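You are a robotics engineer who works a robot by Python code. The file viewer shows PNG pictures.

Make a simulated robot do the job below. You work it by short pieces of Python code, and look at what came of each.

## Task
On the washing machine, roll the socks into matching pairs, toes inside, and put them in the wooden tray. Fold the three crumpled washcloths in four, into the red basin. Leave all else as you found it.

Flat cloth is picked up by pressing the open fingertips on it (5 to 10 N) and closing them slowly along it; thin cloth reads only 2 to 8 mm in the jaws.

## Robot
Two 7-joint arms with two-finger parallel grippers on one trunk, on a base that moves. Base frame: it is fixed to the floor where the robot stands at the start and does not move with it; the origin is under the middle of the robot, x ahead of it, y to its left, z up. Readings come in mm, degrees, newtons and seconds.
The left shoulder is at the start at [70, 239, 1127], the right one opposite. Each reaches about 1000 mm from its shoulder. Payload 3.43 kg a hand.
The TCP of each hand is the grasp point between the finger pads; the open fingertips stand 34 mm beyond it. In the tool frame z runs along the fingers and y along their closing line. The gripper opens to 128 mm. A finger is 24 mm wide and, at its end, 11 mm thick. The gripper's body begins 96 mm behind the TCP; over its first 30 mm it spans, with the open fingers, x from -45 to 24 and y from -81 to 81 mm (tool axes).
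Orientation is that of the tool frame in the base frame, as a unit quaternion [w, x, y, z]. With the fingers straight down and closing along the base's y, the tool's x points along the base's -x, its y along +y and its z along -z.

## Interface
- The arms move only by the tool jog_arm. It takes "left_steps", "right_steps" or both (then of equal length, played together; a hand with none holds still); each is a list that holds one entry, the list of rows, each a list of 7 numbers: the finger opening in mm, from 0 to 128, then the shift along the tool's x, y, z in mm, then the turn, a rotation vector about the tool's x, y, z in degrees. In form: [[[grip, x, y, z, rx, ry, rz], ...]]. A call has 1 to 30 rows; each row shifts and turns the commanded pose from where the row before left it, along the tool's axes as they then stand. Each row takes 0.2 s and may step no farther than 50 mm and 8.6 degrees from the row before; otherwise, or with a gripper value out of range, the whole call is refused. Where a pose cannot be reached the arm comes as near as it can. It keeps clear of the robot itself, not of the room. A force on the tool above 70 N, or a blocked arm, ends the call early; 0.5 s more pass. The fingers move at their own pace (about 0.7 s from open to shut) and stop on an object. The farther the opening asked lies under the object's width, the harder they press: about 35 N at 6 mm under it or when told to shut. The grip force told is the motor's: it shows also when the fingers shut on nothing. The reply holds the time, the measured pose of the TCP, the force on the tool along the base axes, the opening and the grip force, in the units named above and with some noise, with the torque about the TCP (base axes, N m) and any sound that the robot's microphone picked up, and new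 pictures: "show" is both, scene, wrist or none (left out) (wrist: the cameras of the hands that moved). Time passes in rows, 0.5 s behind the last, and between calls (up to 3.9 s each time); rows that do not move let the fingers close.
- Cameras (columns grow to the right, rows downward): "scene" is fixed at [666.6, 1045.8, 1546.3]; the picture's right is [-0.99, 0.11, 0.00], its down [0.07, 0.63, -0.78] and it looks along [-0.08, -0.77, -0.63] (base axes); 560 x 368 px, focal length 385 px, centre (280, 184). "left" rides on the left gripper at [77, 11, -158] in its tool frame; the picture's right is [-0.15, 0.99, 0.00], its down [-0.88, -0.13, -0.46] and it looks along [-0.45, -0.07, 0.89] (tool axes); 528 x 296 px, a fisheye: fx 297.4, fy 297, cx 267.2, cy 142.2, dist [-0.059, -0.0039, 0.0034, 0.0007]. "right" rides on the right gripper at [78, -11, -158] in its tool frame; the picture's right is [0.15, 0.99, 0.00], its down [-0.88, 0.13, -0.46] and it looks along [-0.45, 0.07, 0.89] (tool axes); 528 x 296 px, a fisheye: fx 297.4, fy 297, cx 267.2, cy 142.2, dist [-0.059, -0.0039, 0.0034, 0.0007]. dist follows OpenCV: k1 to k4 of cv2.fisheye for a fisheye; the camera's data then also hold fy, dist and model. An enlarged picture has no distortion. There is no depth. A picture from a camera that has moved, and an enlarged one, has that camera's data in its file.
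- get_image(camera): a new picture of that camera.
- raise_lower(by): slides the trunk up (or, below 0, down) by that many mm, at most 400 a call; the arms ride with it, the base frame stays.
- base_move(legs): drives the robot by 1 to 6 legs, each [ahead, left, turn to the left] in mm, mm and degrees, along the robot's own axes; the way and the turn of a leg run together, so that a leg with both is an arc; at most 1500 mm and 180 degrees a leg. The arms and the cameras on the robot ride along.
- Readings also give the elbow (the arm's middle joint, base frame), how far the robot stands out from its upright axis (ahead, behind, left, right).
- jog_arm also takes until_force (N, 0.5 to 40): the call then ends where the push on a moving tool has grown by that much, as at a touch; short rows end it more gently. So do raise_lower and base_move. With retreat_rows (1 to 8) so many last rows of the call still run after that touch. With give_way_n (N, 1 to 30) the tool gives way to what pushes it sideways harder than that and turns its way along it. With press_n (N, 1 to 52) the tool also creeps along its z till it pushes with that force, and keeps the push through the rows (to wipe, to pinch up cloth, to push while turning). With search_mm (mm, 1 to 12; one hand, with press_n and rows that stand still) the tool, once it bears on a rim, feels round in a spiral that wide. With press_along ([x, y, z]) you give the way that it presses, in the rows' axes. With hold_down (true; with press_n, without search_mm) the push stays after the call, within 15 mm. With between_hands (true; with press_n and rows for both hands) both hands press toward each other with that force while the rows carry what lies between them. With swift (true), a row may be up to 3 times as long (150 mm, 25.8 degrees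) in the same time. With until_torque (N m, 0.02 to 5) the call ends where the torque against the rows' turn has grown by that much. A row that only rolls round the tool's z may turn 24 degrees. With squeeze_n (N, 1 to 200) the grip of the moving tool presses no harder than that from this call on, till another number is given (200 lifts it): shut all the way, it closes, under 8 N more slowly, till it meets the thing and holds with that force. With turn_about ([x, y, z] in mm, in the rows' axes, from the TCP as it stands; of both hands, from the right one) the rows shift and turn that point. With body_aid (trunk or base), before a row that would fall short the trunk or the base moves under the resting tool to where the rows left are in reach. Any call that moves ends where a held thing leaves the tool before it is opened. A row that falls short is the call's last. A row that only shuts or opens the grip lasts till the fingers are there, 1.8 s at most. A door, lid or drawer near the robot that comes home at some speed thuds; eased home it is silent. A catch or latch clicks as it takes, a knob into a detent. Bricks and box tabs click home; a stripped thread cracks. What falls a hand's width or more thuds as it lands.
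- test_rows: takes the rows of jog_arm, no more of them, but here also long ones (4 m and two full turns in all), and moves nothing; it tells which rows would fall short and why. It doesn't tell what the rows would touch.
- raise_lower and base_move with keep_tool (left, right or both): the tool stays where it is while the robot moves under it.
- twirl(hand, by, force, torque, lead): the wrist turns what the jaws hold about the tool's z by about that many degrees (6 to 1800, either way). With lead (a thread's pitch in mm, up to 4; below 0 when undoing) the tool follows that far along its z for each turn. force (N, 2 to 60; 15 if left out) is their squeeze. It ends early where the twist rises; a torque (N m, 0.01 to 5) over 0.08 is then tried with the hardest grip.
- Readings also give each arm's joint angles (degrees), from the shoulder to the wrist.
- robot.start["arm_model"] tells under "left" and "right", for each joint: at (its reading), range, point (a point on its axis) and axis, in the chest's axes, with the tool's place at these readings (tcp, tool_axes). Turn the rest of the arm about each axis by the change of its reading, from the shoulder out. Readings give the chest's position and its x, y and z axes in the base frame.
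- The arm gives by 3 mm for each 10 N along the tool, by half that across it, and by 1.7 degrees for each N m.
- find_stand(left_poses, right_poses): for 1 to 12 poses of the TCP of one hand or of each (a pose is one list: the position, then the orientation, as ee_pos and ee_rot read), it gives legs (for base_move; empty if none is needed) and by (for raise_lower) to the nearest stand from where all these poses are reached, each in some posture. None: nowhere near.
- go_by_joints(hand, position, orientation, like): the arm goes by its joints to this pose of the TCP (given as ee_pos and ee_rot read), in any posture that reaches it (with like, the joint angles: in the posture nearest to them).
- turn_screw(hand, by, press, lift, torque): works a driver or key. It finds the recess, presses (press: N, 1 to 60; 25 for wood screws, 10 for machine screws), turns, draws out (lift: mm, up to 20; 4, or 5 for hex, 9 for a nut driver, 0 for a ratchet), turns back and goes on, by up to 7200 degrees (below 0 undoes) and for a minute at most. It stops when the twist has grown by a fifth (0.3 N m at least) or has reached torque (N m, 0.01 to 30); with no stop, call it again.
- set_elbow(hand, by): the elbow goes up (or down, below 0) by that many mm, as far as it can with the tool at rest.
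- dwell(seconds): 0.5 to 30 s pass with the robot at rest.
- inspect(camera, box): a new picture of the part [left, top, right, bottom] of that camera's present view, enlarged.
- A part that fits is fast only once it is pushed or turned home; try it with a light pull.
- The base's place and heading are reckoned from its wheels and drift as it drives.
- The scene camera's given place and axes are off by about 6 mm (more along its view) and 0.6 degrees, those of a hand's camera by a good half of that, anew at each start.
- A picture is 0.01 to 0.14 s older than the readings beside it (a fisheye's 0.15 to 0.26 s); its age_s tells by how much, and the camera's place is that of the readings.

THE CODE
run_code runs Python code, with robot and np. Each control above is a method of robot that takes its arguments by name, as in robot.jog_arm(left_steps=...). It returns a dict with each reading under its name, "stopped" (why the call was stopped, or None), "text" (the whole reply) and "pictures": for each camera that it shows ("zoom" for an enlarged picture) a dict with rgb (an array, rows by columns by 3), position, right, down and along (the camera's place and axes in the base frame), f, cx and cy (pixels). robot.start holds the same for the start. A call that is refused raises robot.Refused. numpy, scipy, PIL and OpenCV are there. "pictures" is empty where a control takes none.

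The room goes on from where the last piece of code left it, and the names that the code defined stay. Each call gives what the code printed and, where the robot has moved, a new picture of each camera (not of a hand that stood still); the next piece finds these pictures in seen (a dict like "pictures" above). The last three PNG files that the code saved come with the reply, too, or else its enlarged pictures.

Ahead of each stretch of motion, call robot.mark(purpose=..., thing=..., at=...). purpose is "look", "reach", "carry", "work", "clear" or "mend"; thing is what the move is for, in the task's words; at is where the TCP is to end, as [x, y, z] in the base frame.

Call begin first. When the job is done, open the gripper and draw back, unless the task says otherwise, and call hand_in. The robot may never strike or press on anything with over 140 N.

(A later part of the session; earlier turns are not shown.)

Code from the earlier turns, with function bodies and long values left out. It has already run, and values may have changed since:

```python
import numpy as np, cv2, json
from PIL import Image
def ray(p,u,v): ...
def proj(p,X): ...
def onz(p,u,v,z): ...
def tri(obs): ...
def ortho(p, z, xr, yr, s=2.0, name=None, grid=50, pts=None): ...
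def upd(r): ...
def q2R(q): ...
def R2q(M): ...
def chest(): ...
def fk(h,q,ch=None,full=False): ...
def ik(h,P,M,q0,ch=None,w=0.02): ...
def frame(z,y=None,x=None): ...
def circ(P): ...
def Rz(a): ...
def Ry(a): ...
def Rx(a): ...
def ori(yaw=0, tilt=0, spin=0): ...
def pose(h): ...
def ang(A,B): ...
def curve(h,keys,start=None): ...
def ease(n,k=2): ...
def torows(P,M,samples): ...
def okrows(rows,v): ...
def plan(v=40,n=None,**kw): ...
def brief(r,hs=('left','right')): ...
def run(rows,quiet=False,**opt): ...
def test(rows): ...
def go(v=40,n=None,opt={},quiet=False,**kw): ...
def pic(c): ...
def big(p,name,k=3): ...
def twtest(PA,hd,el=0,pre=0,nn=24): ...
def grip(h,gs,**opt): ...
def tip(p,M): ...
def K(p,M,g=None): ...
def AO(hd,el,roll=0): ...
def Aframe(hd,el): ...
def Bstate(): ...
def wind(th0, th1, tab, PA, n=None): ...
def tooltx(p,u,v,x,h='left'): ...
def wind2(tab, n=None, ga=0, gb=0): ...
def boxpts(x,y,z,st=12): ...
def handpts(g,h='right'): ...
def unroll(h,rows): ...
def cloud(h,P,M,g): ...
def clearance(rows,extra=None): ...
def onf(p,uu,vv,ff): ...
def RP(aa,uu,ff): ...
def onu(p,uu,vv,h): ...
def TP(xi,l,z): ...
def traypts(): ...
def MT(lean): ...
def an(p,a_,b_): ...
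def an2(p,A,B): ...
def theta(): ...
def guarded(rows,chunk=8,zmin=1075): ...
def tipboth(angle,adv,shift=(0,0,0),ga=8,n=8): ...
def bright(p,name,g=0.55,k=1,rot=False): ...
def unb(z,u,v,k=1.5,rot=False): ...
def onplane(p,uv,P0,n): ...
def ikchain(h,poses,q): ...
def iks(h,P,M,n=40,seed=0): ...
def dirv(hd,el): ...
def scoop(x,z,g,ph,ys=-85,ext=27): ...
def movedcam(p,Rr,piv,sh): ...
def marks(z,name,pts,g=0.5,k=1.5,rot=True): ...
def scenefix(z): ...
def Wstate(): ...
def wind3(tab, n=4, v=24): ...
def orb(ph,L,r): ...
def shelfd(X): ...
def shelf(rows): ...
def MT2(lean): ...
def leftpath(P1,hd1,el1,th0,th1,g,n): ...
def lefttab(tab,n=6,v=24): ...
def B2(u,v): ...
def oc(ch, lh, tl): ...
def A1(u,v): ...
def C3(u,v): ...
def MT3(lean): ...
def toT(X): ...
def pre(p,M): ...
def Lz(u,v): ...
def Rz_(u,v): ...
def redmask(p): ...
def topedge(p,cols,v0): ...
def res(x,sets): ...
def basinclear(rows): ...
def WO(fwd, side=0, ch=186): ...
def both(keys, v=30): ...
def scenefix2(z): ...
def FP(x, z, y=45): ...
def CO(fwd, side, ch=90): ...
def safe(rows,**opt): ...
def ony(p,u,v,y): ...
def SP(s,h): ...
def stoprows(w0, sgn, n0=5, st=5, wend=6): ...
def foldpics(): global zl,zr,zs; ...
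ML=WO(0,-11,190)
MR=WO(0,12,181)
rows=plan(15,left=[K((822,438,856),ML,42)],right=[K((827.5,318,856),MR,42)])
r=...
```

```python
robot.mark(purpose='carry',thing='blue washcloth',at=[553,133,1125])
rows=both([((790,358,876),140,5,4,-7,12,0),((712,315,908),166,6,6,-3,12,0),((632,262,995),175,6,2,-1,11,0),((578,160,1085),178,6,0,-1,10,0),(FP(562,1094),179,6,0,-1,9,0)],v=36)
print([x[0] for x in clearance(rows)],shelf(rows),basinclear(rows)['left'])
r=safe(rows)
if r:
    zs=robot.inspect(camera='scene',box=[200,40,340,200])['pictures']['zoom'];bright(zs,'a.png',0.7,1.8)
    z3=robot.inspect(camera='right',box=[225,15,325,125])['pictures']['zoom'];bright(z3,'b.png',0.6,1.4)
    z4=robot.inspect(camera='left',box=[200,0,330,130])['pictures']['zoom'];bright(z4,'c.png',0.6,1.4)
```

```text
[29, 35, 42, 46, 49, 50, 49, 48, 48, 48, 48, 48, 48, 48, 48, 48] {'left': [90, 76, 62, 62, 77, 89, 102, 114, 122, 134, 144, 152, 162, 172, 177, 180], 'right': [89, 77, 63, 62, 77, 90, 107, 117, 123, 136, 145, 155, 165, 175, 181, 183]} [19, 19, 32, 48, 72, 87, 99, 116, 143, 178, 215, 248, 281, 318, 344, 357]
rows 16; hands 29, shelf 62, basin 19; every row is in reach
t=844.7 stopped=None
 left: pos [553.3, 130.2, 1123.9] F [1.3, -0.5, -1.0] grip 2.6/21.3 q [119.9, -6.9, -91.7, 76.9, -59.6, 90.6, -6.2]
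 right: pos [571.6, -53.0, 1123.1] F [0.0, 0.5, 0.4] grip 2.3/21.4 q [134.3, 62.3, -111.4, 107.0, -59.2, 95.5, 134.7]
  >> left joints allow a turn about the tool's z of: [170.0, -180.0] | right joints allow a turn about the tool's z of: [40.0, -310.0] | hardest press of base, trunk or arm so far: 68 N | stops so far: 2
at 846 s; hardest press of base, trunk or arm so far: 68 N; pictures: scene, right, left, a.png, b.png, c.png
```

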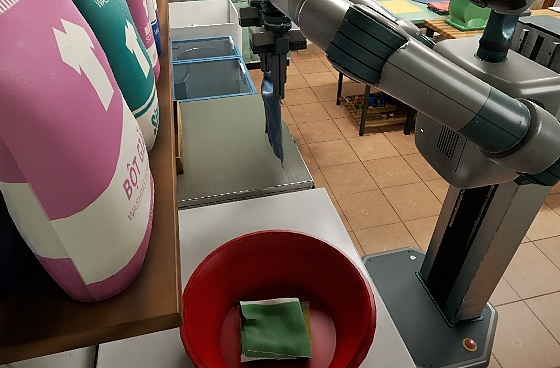

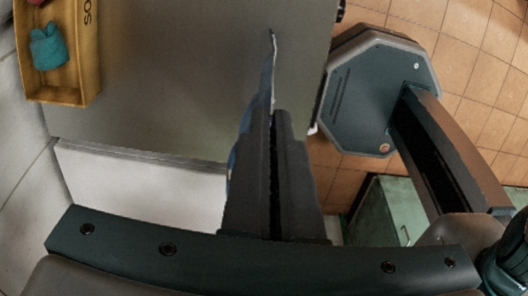

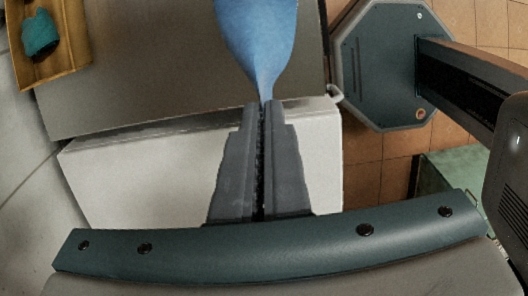

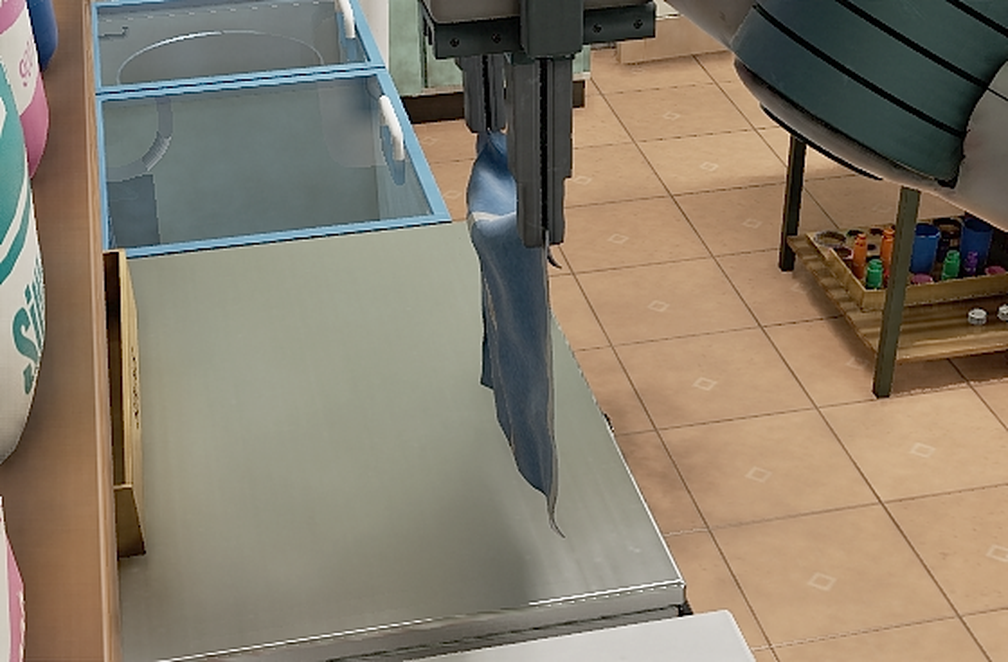

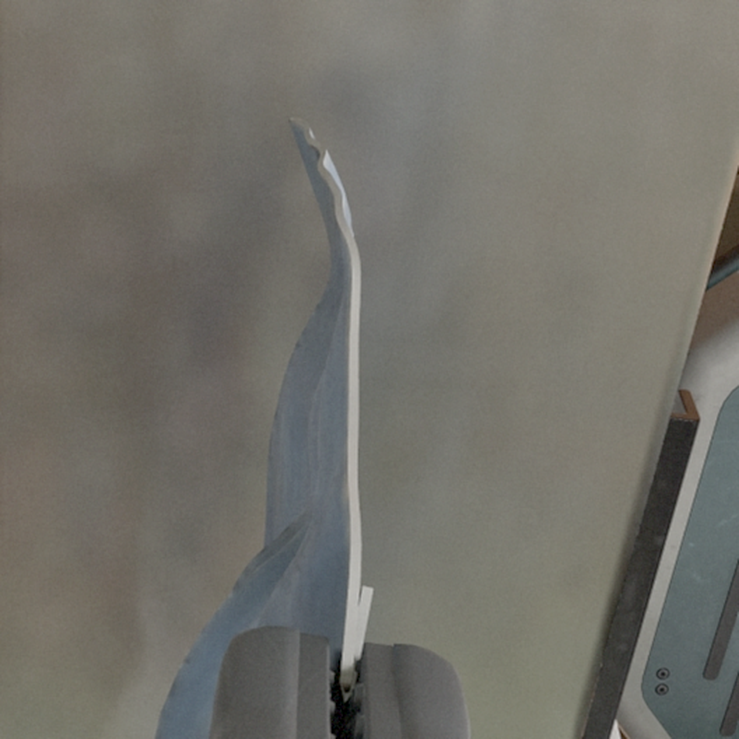

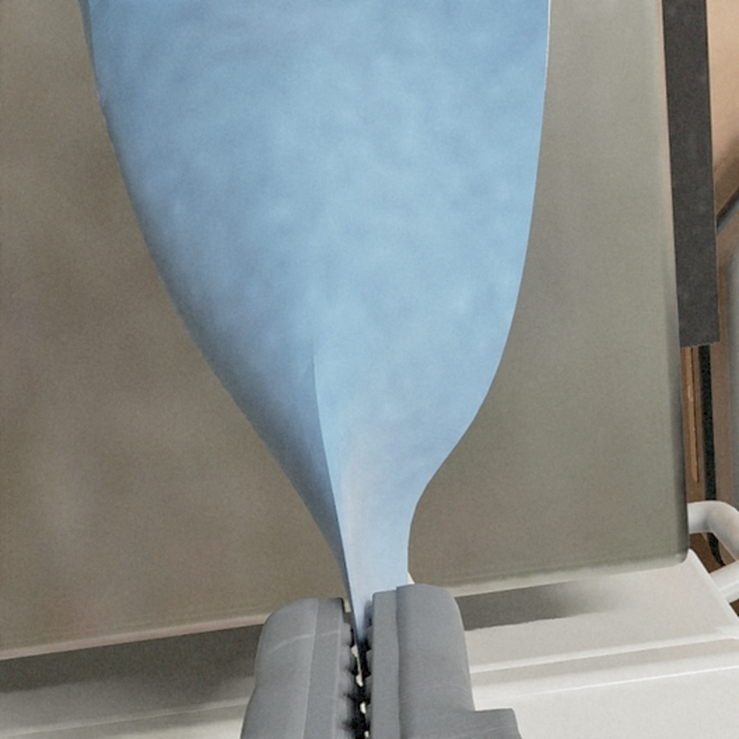

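```python
zs_=scenefix2(zs)
print(tri([(zs_,*unb(zs_,482,384,1.8)),(z3,*unb(z3,291,118,1.4))]))
for y in (-80,-70): print(ony(zs_,*unb(zs_,482,384,1.8),y).round(1))
for y in (145,155): print(ony(zs_,*unb(zs_,563,537,1.8),y).round(1))
for h in('left','right'):
    P,M=pose(h);t=P+34*M[:,2];print(h,t.round(1))
```

```text
(array([583.4, -52.3, 873.4]), [1.1, 1.1])
[582.8 -80.  856.4]
[583.4 -70.  862.5]
[542.3 145.  864.2]
[543.5 155.  871.8]
left [ 553.1  129.6 1089.9]
right [ 571.   -47.6 1089.5]
at 846 s; hardest press of base, trunk or arm so far: 68 N; pictures: none, as the robot has not moved
```

```python
robot.mark(purpose='work',thing='blue washcloth',at=[718,148,956])
rows=both([(FP(570,1074),184,6,0,-1,9,0),(FP(615,1052),186,6,0,-1,10,0),(FP(675,992),186,6,2,-1,10,0),(FP(732,926),186,6,6,-1,10,0)],v=26)
r=safe(rows)
if r:
    zl=robot.inspect(camera='left',box=[230,0,460,160])['pictures']['zoom'];zr=robot.inspect(camera='right',box=[240,20,480,260])['pictures']['zoom']
    ortho(zl,852,(500,780),(-110,210),3,'a.png');ortho(zr,852,(500,780),(-110,210),3,'b.png')
    zs=robot.inspect(camera='scene',box=[205,120,295,195])['pictures']['zoom'];bright(zs,'c.png',0.7,1.8)
    for h in('left','right'):
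        P,M=pose(h);t=P+34*M[:,2];print(h,t.round(1))
```

```text
rows 10; hands 51, shelf 76, basin 290; every row is in reach
t=848.3 stopped=None
 left: pos [719.3, 151.8, 960.9] F [1.4, -0.9, -0.6] grip 2.6/21.3 q [103.8, -11.6, -102.8, 56.5, -75.5, 81.1, -23.7]
 right: pos [738.5, -40.0, 959.5] F [-0.9, 1.0, 0.0] grip 2.3/21.4 q [112.3, 52.5, -114.5, 88.3, -71.3, 73.5, 122.0]
  >> left joints allow a turn about the tool's z of: [140.0, -200.0] | right joints allow a turn about the tool's z of: [50.0, -290.0] | hardest press of base, trunk or arm so far: 68 N | stops so far: 2
left [723.  151.6 927.1]
right [741.5 -33.8 926.2]
at 848 s; hardest press of base, trunk or arm so far: 68 N; pictures: scene, right, left, a.png, b.png, c.png
```

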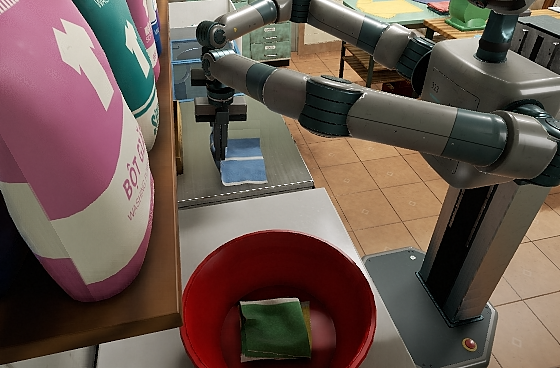

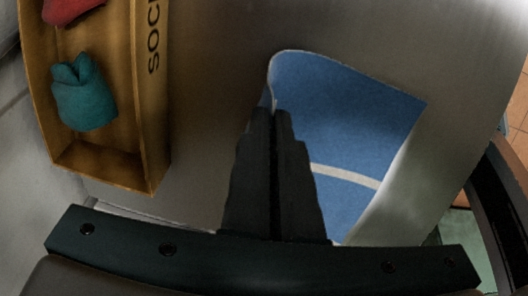

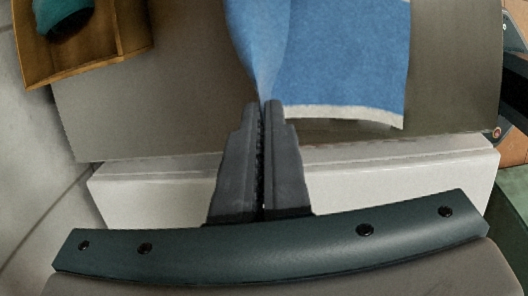

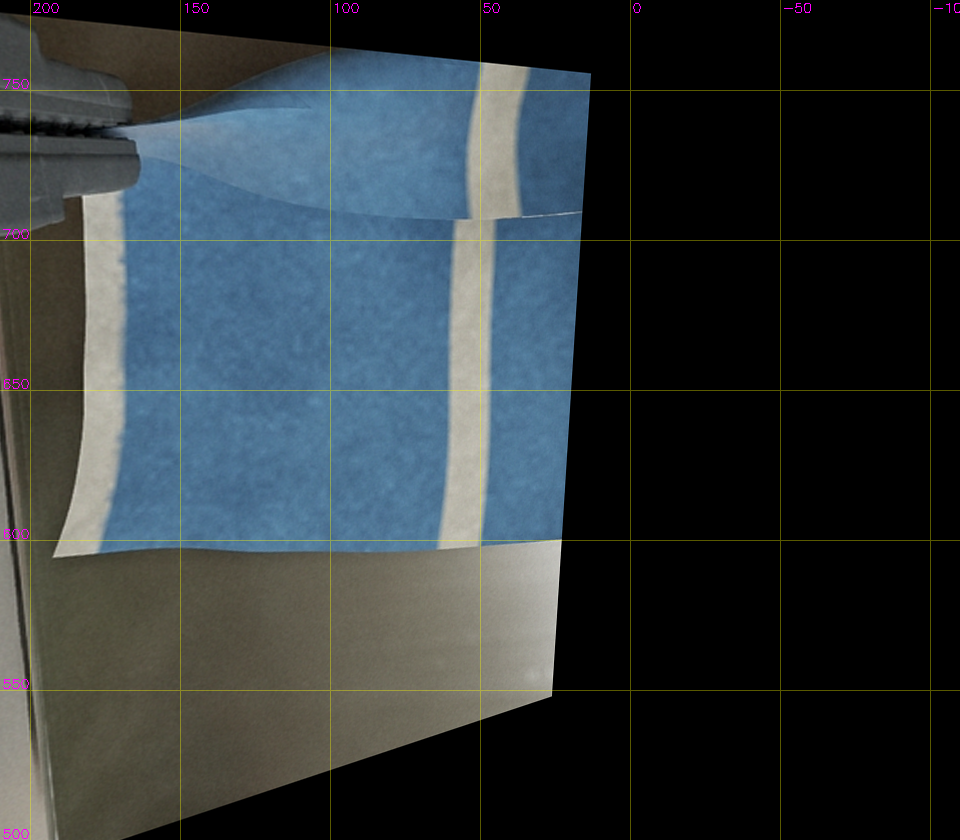

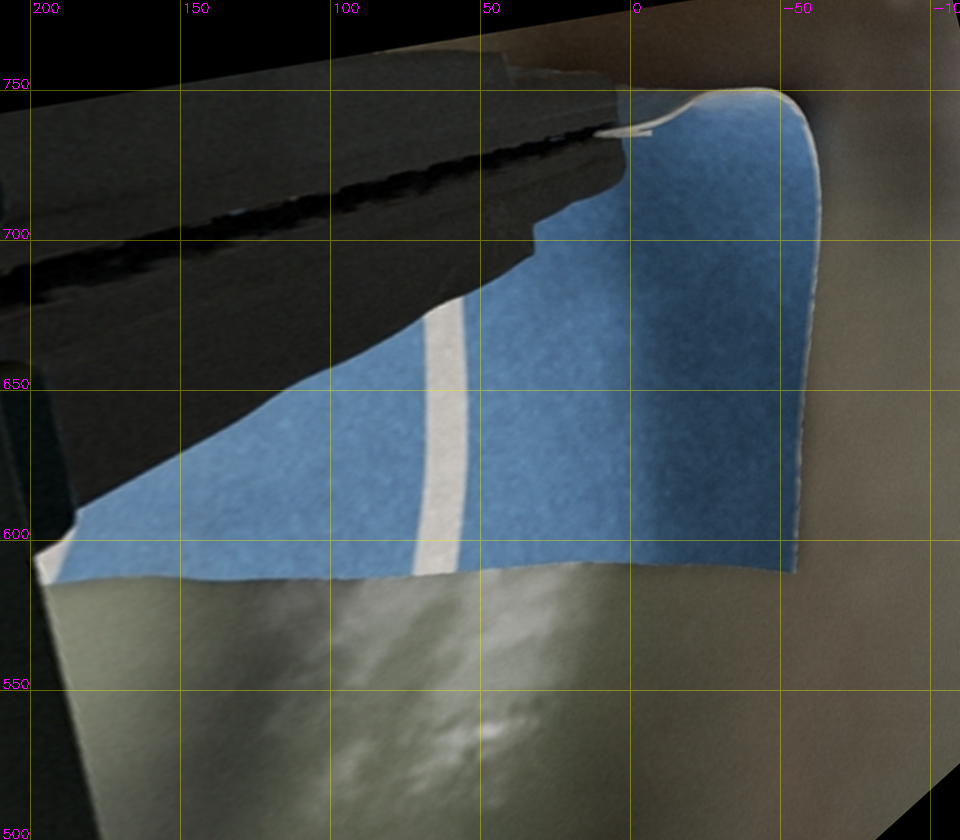

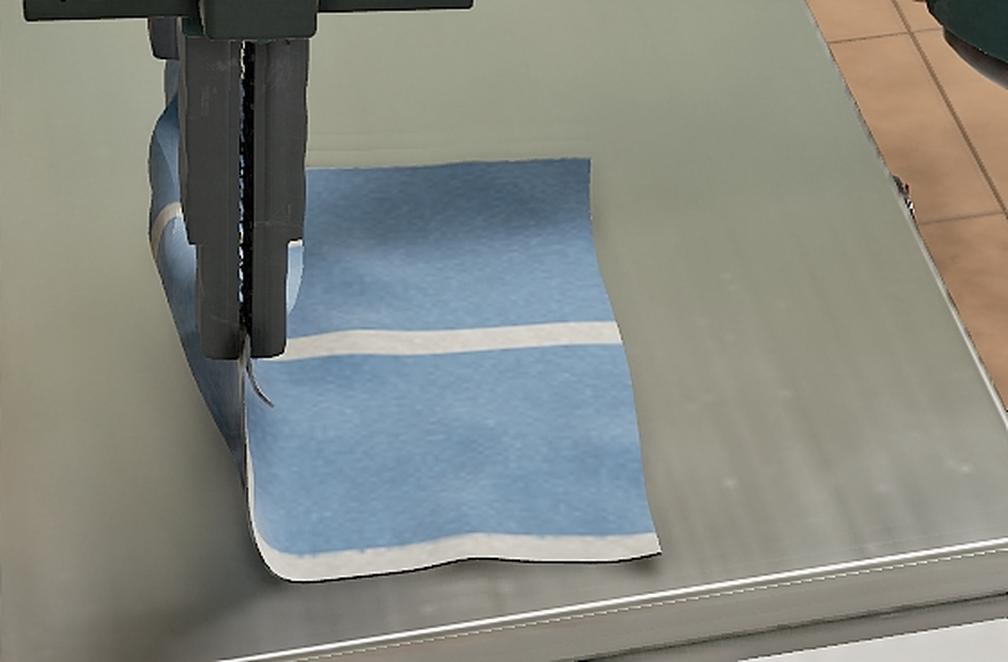

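```python
robot.mark(purpose='work',thing='blue washcloth',at=[652,158,912])
rows=both([((712,60,926),186,4,3,-1,10,0),((678,63,908),186,-1,0,-1,10,0),((644,66,878),186,-5,-2,-1,10,0)],v=18)
r=safe(rows)
def foldpics():
    global zl,zr,zs
    zl=robot.inspect(camera='left',box=[110,0,370,200])['pictures']['zoom'];zr=robot.inspect(camera='right',box=[100,0,360,260])['pictures']['zoom']
    Image.fromarray(np.hstack([ortho(zl,856,(540,760),(60,220),4,grid=20),ortho(zr,856,(540,760),(-100,60),4,grid=20)])).save('a.png')
    zs=robot.inspect(camera='scene',box=[207,125,287,195])['pictures']['zoom'];bright(zs,'c.png',0.7,1.8)
    for h in('left','right'):
        P,M=pose(h);t=P+34*M[:,2];print(h,t.round(1))
if r: foldpics()
```

```text
rows 8; hands 57, shelf 75, basin 259; every row is in reach
t=850.6 stopped=None
 left: pos [653.4, 159.6, 911.8] F [1.5, -0.7, -0.6] grip 2.6/21.4 q [100.8, -7.4, -103.3, 68.6, -72.5, 80.2, -27.8]
 right: pos [635.8, -32.5, 911.4] F [0.1, -0.2, 0.5] grip 2.3/21.5 q [113.2, 59.6, -118.6, 106.2, -73.4, 71.8, 141.6]
  >> left joints allow a turn about the tool's z of: [140.0, -220.0] | right joints allow a turn about the tool's z of: [30.0, -310.0] | hardest press of base, trunk or arm so far: 68 N | stops so far: 2
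left [652.2 159.  877.8]
right [635.2 -26.3 878. ]
at 851 s; hardest press of base, trunk or arm so far: 68 N; pictures: scene, right, left, a.png, c.png
```

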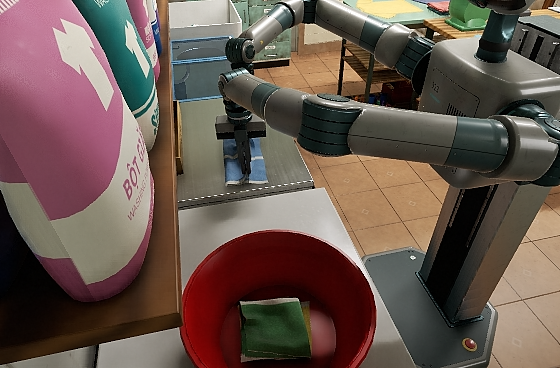

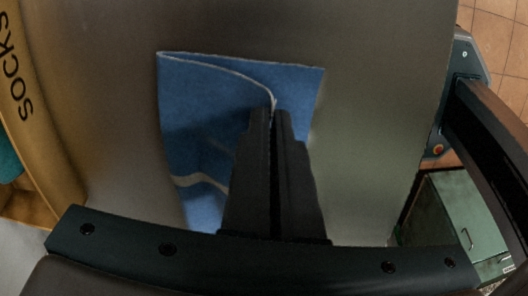

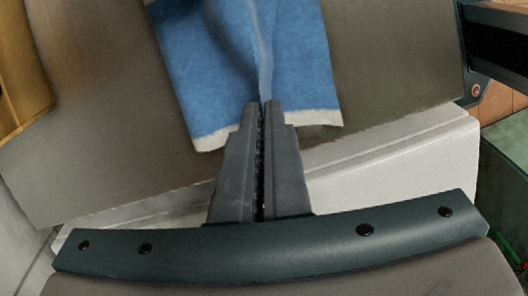

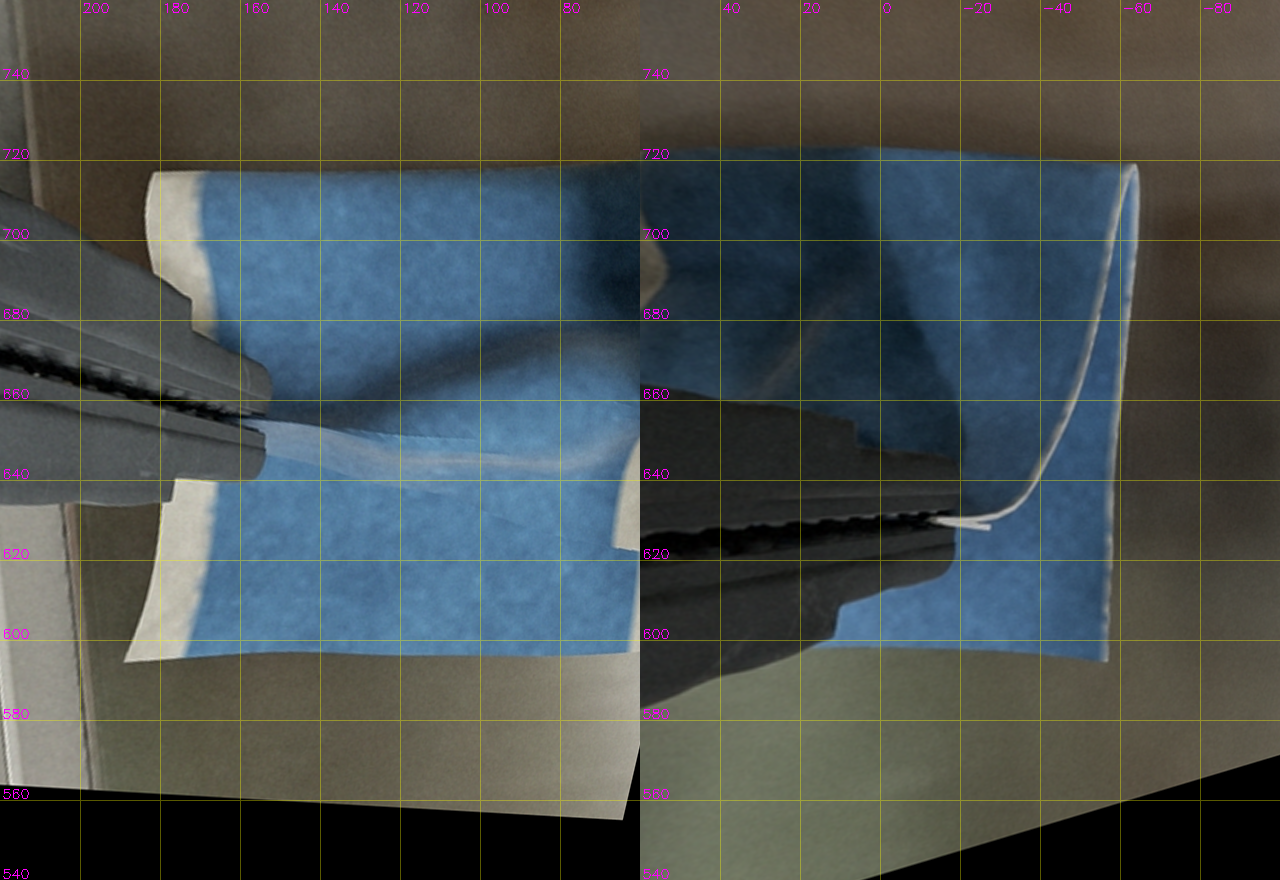

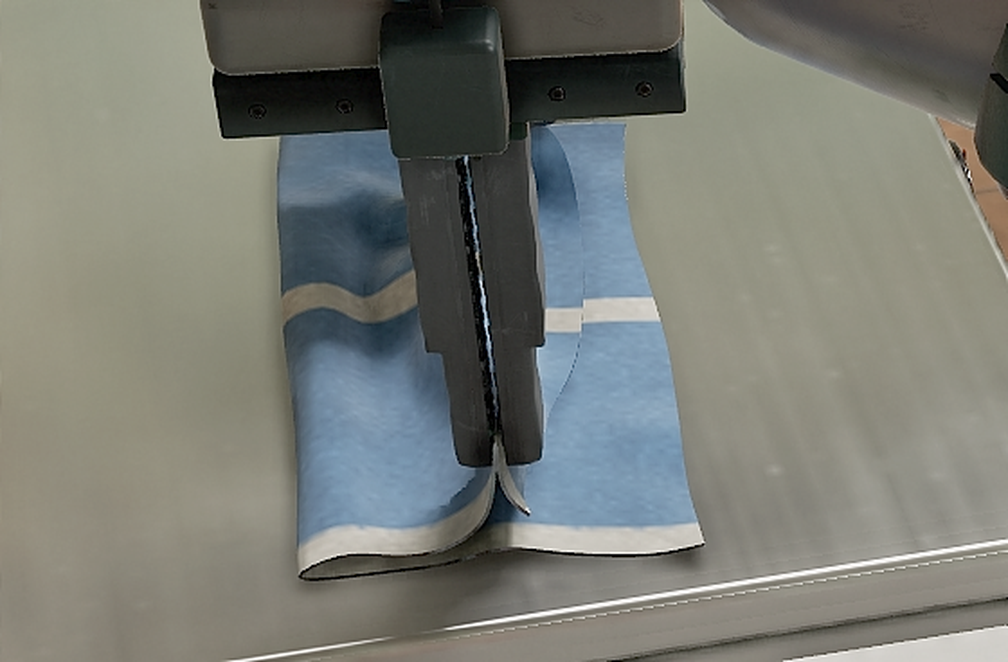

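```python
robot.mark(purpose='work',thing='blue washcloth',at=[616,160,887])
ML=WO(0,-1,176);MR=WO(0,8,176)
rows=plan(10,left=[K((640,160,866),ML,0),K((633,160,857),ML,0)],right=[K((623,-27,867),MR,0),K((617,-27,858),MR,0)])
r=safe(rows)
if r:
    wl=[0]*4+[13,19,25,31,36,39,39];wr=[0]*4+[13,16,19,22,25,25,25]
    def spread(ws):
        o=[];wp=2.5
        for w in ws:
            we=max(w,2.5);o.append([w,0,(we-wp)/2,0,0,0,0]);wp=we
        return o
    r=run({'left':spread(wl),'right':spread(wr)},press_n=4)
    foldpics()
```

```text
rows 4; hands 54, shelf 124, basin 256; every row is in reach
t=852.0 stopped=None
 left: pos [633.2, 160.5, 891.5] F [1.7, -0.7, -0.3] grip 2.6/21.7 q [100.6, -6.2, -104.9, 75.4, -75.2, 76.8, -21.8]
 right: pos [617.2, -31.5, 892.1] F [-0.1, 0.1, 0.5] grip 2.3/21.8 q [114.1, 60.1, -121.9, 111.5, -78.5, 69.4, 145.9]
  >> left joints allow a turn about the tool's z of: [150.0, -210.0] | right joints allow a turn about the tool's z of: [30.0, -320.0] | hardest press of base, trunk or arm so far: 68 N | stops so far: 2
t=854.5 stopped=None
 left: pos [615.2, 162.1, 886.6] F [2.7, -0.9, 4.2] grip 38.6/0.0 q [100.9, -5.3, -105.3, 79.8, -76.1, 75.6, -18.2]
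 right: pos [606.3, -29.9, 887.5] F [1.6, -0.4, 5.1] grip 25.1/0.5 q [113.9, 61.0, -122.0, 113.8, -79.8, 68.9, 147.9]
  >> left joints allow a turn about the tool's z of: [150.0, -210.0] | right joints allow a turn about the tool's z of: [20.0, -320.0] | hardest press of base, trunk or arm so far: 68 N | stops so far: 2
left [615.2 161.7 852.6]
right [606.7 -25.3 853.8]
at 854 s; hardest press of base, trunk or arm so far: 68 N; pictures: scene, right, left, a.png, c.png
```

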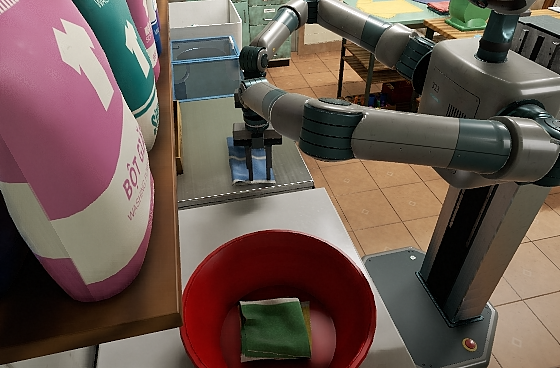

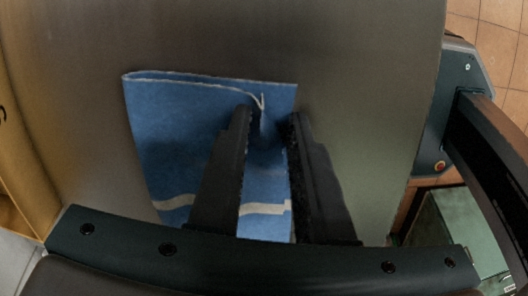

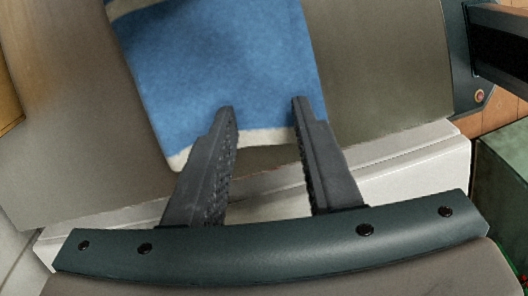

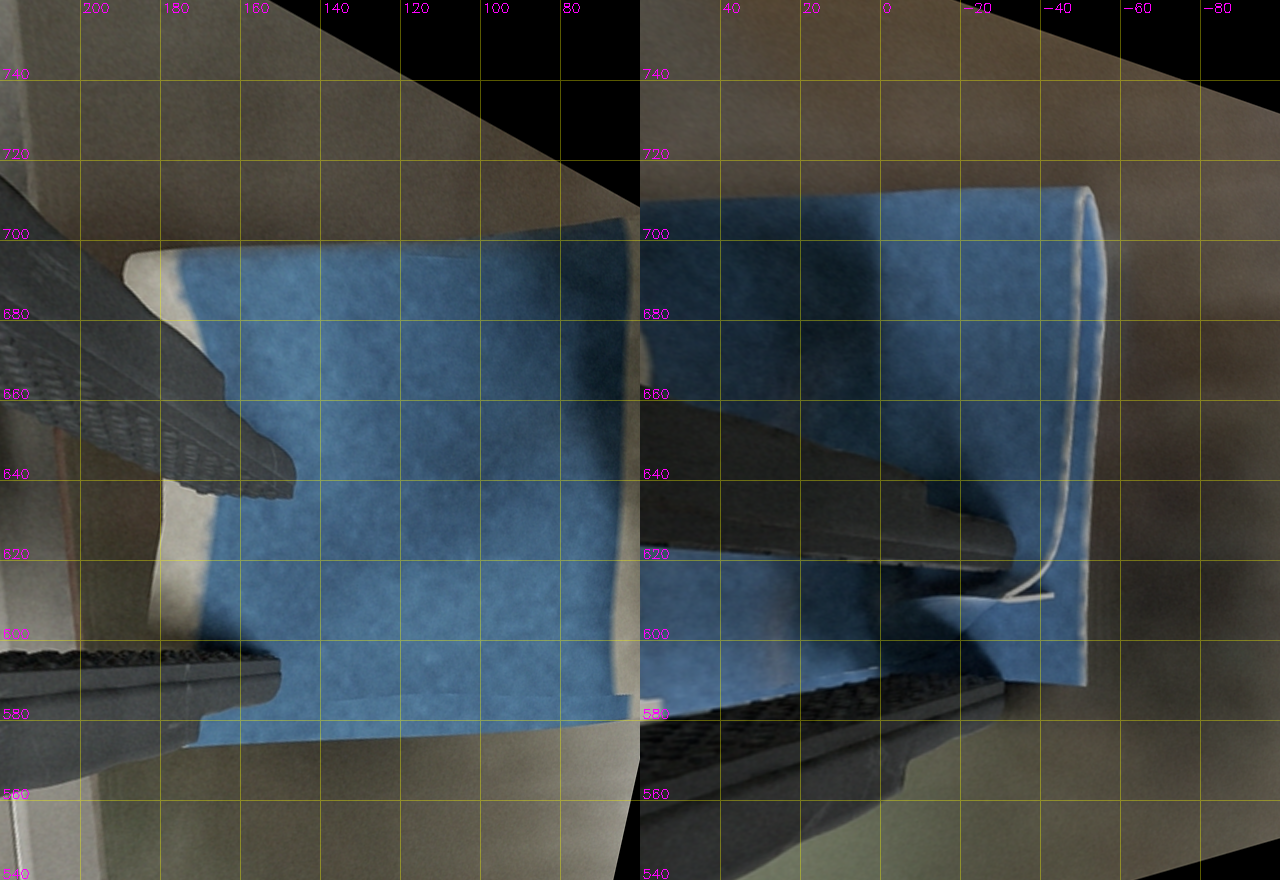

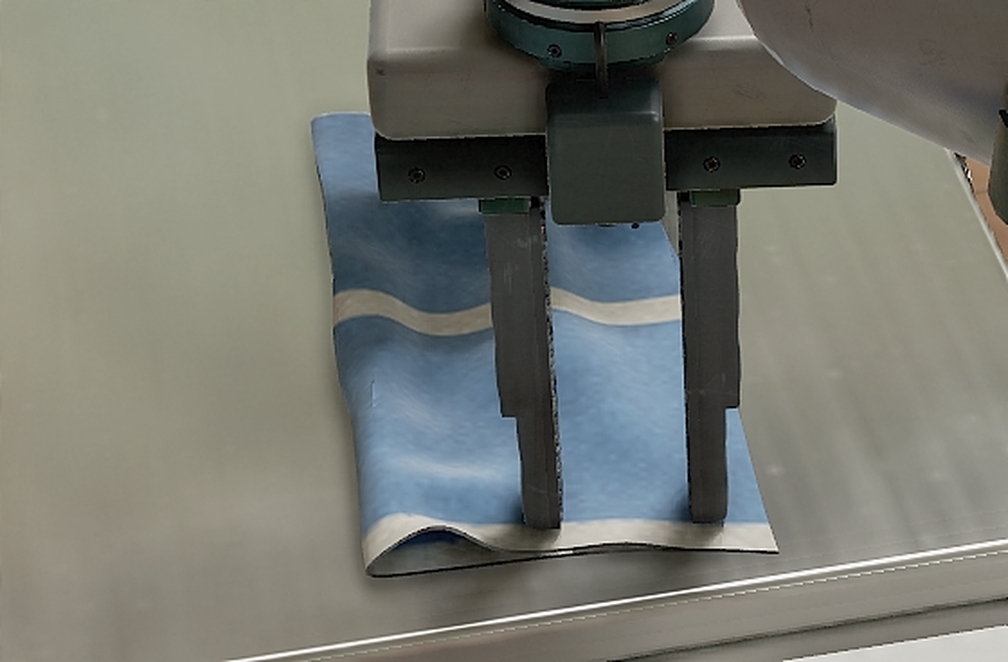

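```python
robot.mark(purpose='reach',thing='blue washcloth',at=[652,-34,914])
hd=88;dd=dirv(hd,0);edge=np.array([651,-53,0.]);cc=edge+21*dd
MR=oc(hd+180,hd,2)
rows=plan(34,left=[K((614,164,890),WO(0,-1,176),42),K((570,225,955),WO(6,-8,135),48),K((520,280,985),CO(18,-22,88),50)],
 right=[K((607,-27,890),WO(0,8,178),32),K((630,-36,910),oc(225,86,4),46),K((cc[0],cc[1],882),MR,46)])
r=safe(rows)
if r:
    zr=robot.inspect(camera='right',box=[170,0,400,230])['pictures']['zoom'];bright(zr,'a.png',0.7,1.2)
    ortho(zr,854,(560,740),(-100,60),5,'b.png',grid=20)
    zs=robot.inspect(camera='scene',box=[207,125,287,195])['pictures']['zoom'];bright(zs,'c.png',0.7,1.8)
```

```text
rows 16; hands 53, shelf 136, basin 139; every row is in reach
t=858.2 stopped=None
 left: pos [510.8, 293.5, 1013.3] F [2.0, -3.9, -1.6] grip 48.8/0.0 q [104.8, 29.2, -89.2, 129.1, -93.7, 66.7, -87.7]
 right: pos [651.8, -33.3, 914.1] F [0.7, -0.5, 0.6] grip 46.9/0.0 q [110.3, 55.8, -114.6, 104.6, -79.7, 78.5, 53.2]
  >> left joints allow a turn about the tool's z of: [80.0, -260.0] | right joints allow a turn about the tool's z of: [120.0, -220.0] | hardest press of base, trunk or arm so far: 68 N | stops so far: 2
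at 858 s; hardest press of base, trunk or arm so far: 68 N; pictures: scene, right, left, a.png, b.png, c.png
```

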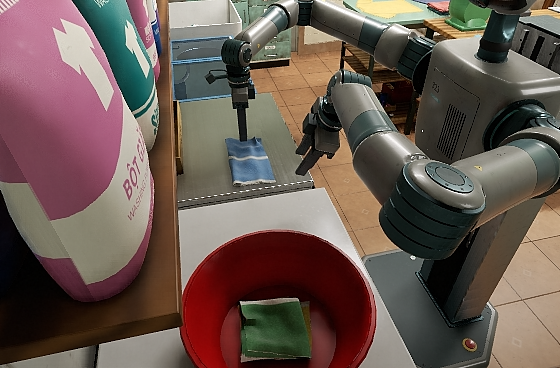

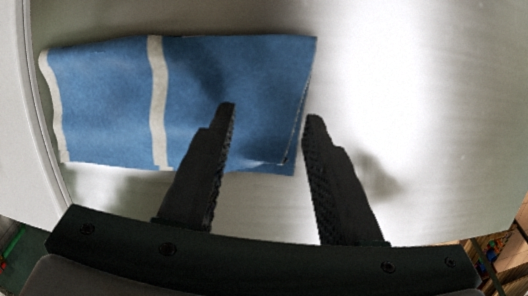

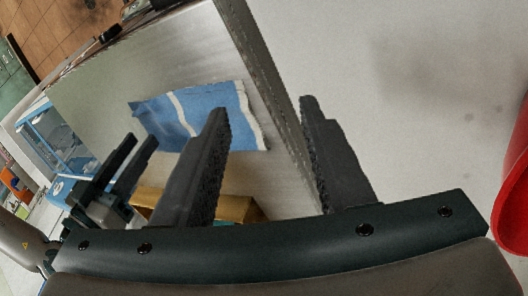

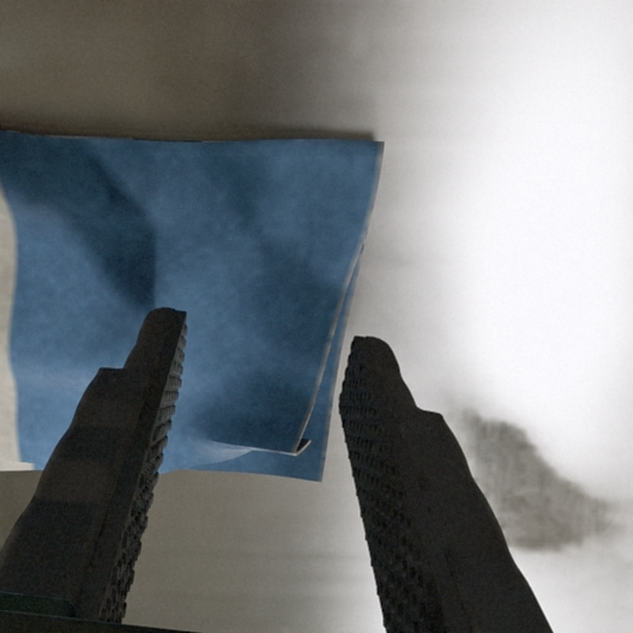

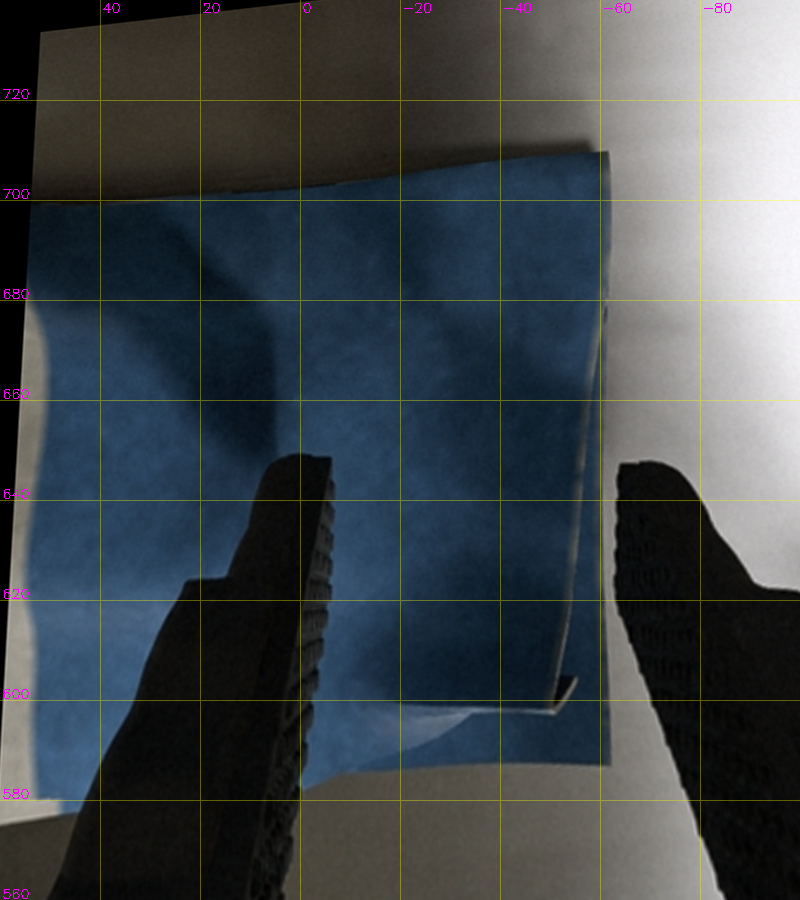

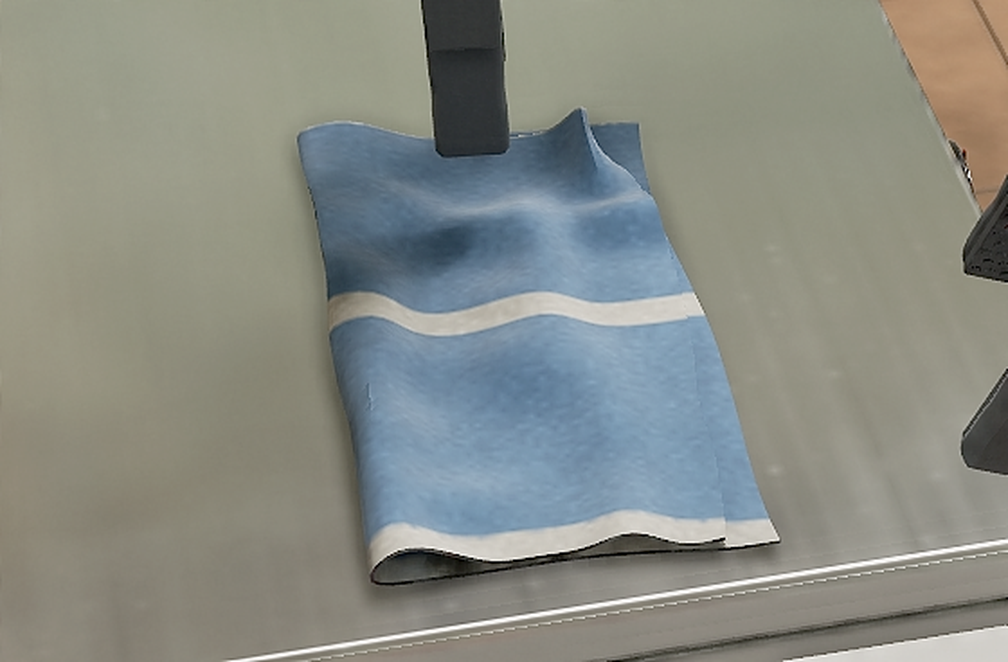

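```python
robot.mark(purpose='reach',thing='blue washcloth',at=[649,-16,886])
MR=oc(271,91,2)
r=run(plan(15,right=[K((649,-37,855),MR,48)]),quiet=True)
r=run({'right':stoprows(48,-1,wend=5)},press_n=7,squeeze_n=25)
zr=robot.inspect(camera='right',box=[190,30,370,210])['pictures']['zoom'];bright(zr,'a.png',0.7,1.2)
zs=robot.inspect(camera='scene',box=[207,125,287,195])['pictures']['zoom'];bright(zs,'c.png',0.7,1.8)
```

```text
t=863.6 stopped=None
 right: pos [649.6, -16.6, 885.7] F [1.0, -1.4, 6.9] grip 8.2/19.3 q [107.8, 54.2, -115.6, 105.5, -81.6, 74.9, 53.0]
  >> right joints allow a turn about the tool's z of: [120.0, -220.0] | hardest press of base, trunk or arm so far: 68 N | stops so far: 2
at 864 s; hardest press of base, trunk or arm so far: 68 N; pictures: scene, right, a.png, c.png
```

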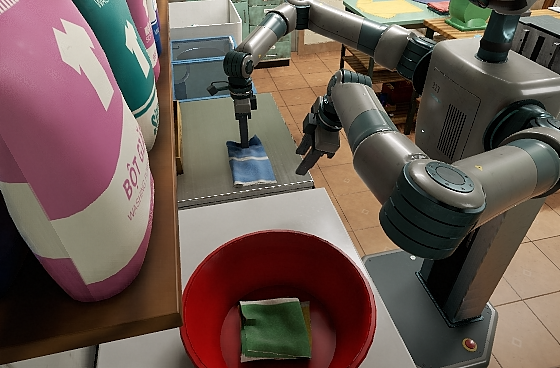

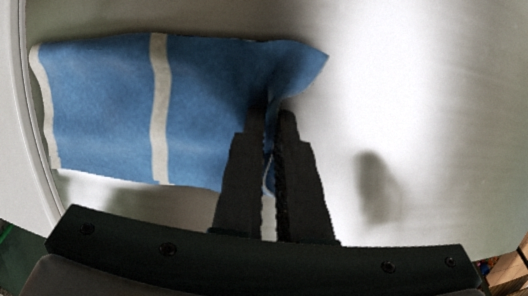

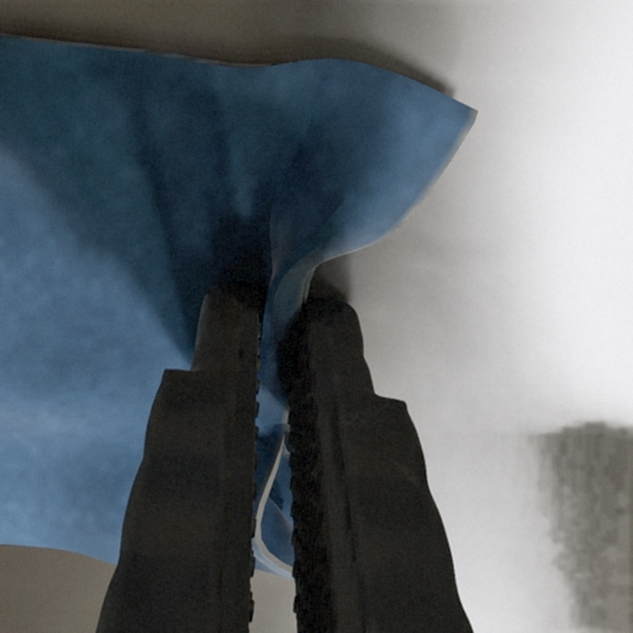

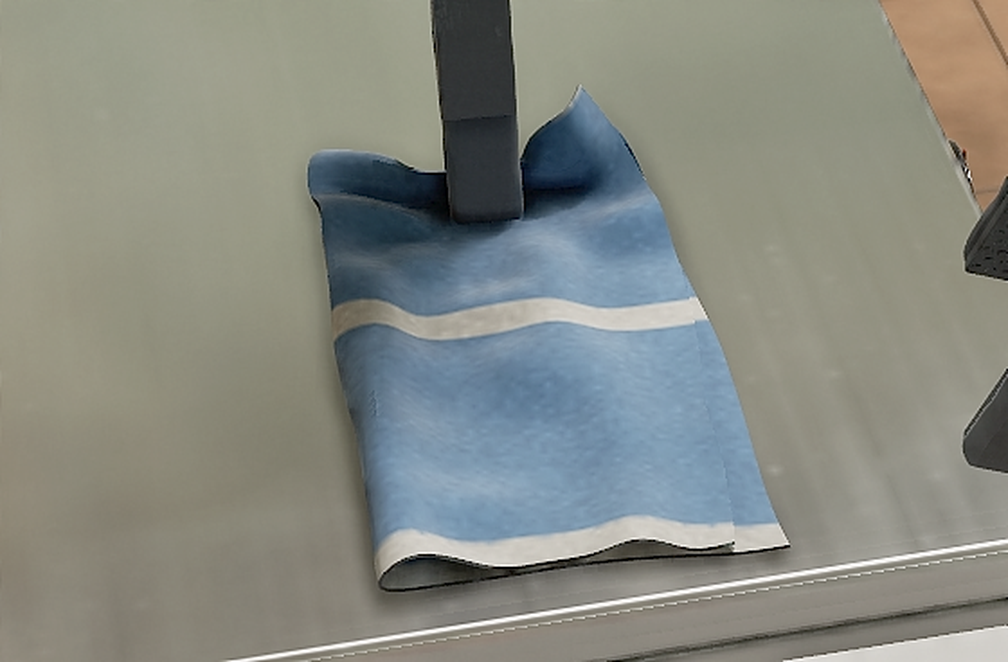

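```python
robot.mark(purpose='work',thing='blue washcloth',at=[622,203,1106])
rows=plan(30,right=[K((645,10,925),oc(272,91,0),0),K((635,85,1015),oc(272,91,0),0),K((625,165,1066),oc(272,91,0),0),K((622,203,1072),oc(272,91,0),0)],
 left=[K((505,400,1035),CO(18,-22,88),50),K((480,560,1050),CO(18,-24,88),50)])
r=safe(rows)
if r:
    zs=robot.inspect(camera='scene',box=[200,100,320,215])['pictures']['zoom'];bright(zs,'b.png',0.6,1.8)
    zr=robot.inspect(camera='right',box=[190,0,350,140])['pictures']['zoom'];bright(zr,'c.png',0.6,1.3)
    z=robot.inspect(camera='left',box=[60,40,260,240])['pictures']['zoom'];bright(z,'a.png',0.7,1.2,True)
```

```text
rows 12; hands 207, shelf 79, basin 55; every row is in reach
t=867.2 stopped=None
 right: pos [620.9, 204.0, 1101.3] F [0.1, -0.1, 0.0] grip 5.6/20.3 q [122.7, 27.6, -104.6, 96.8, -61.4, 88.5, 68.9]
 left: pos [471.7, 574.2, 1078.4] F [1.6, -4.0, -1.8] grip 48.8/0.2 q [107.8, 71.5, -81.5, 128.6, -68.1, 75.9, -131.7]
  >> left joints allow a turn about the tool's z of: [40.0, -310.0] | right joints allow a turn about the tool's z of: [130.0, -250.0] | hardest press of base, trunk or arm so far: 68 N | stops so far: 2
at 867 s; hardest press of base, trunk or arm so far: 68 N; pictures: scene, right, left, b.png, c.png, a.png
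```

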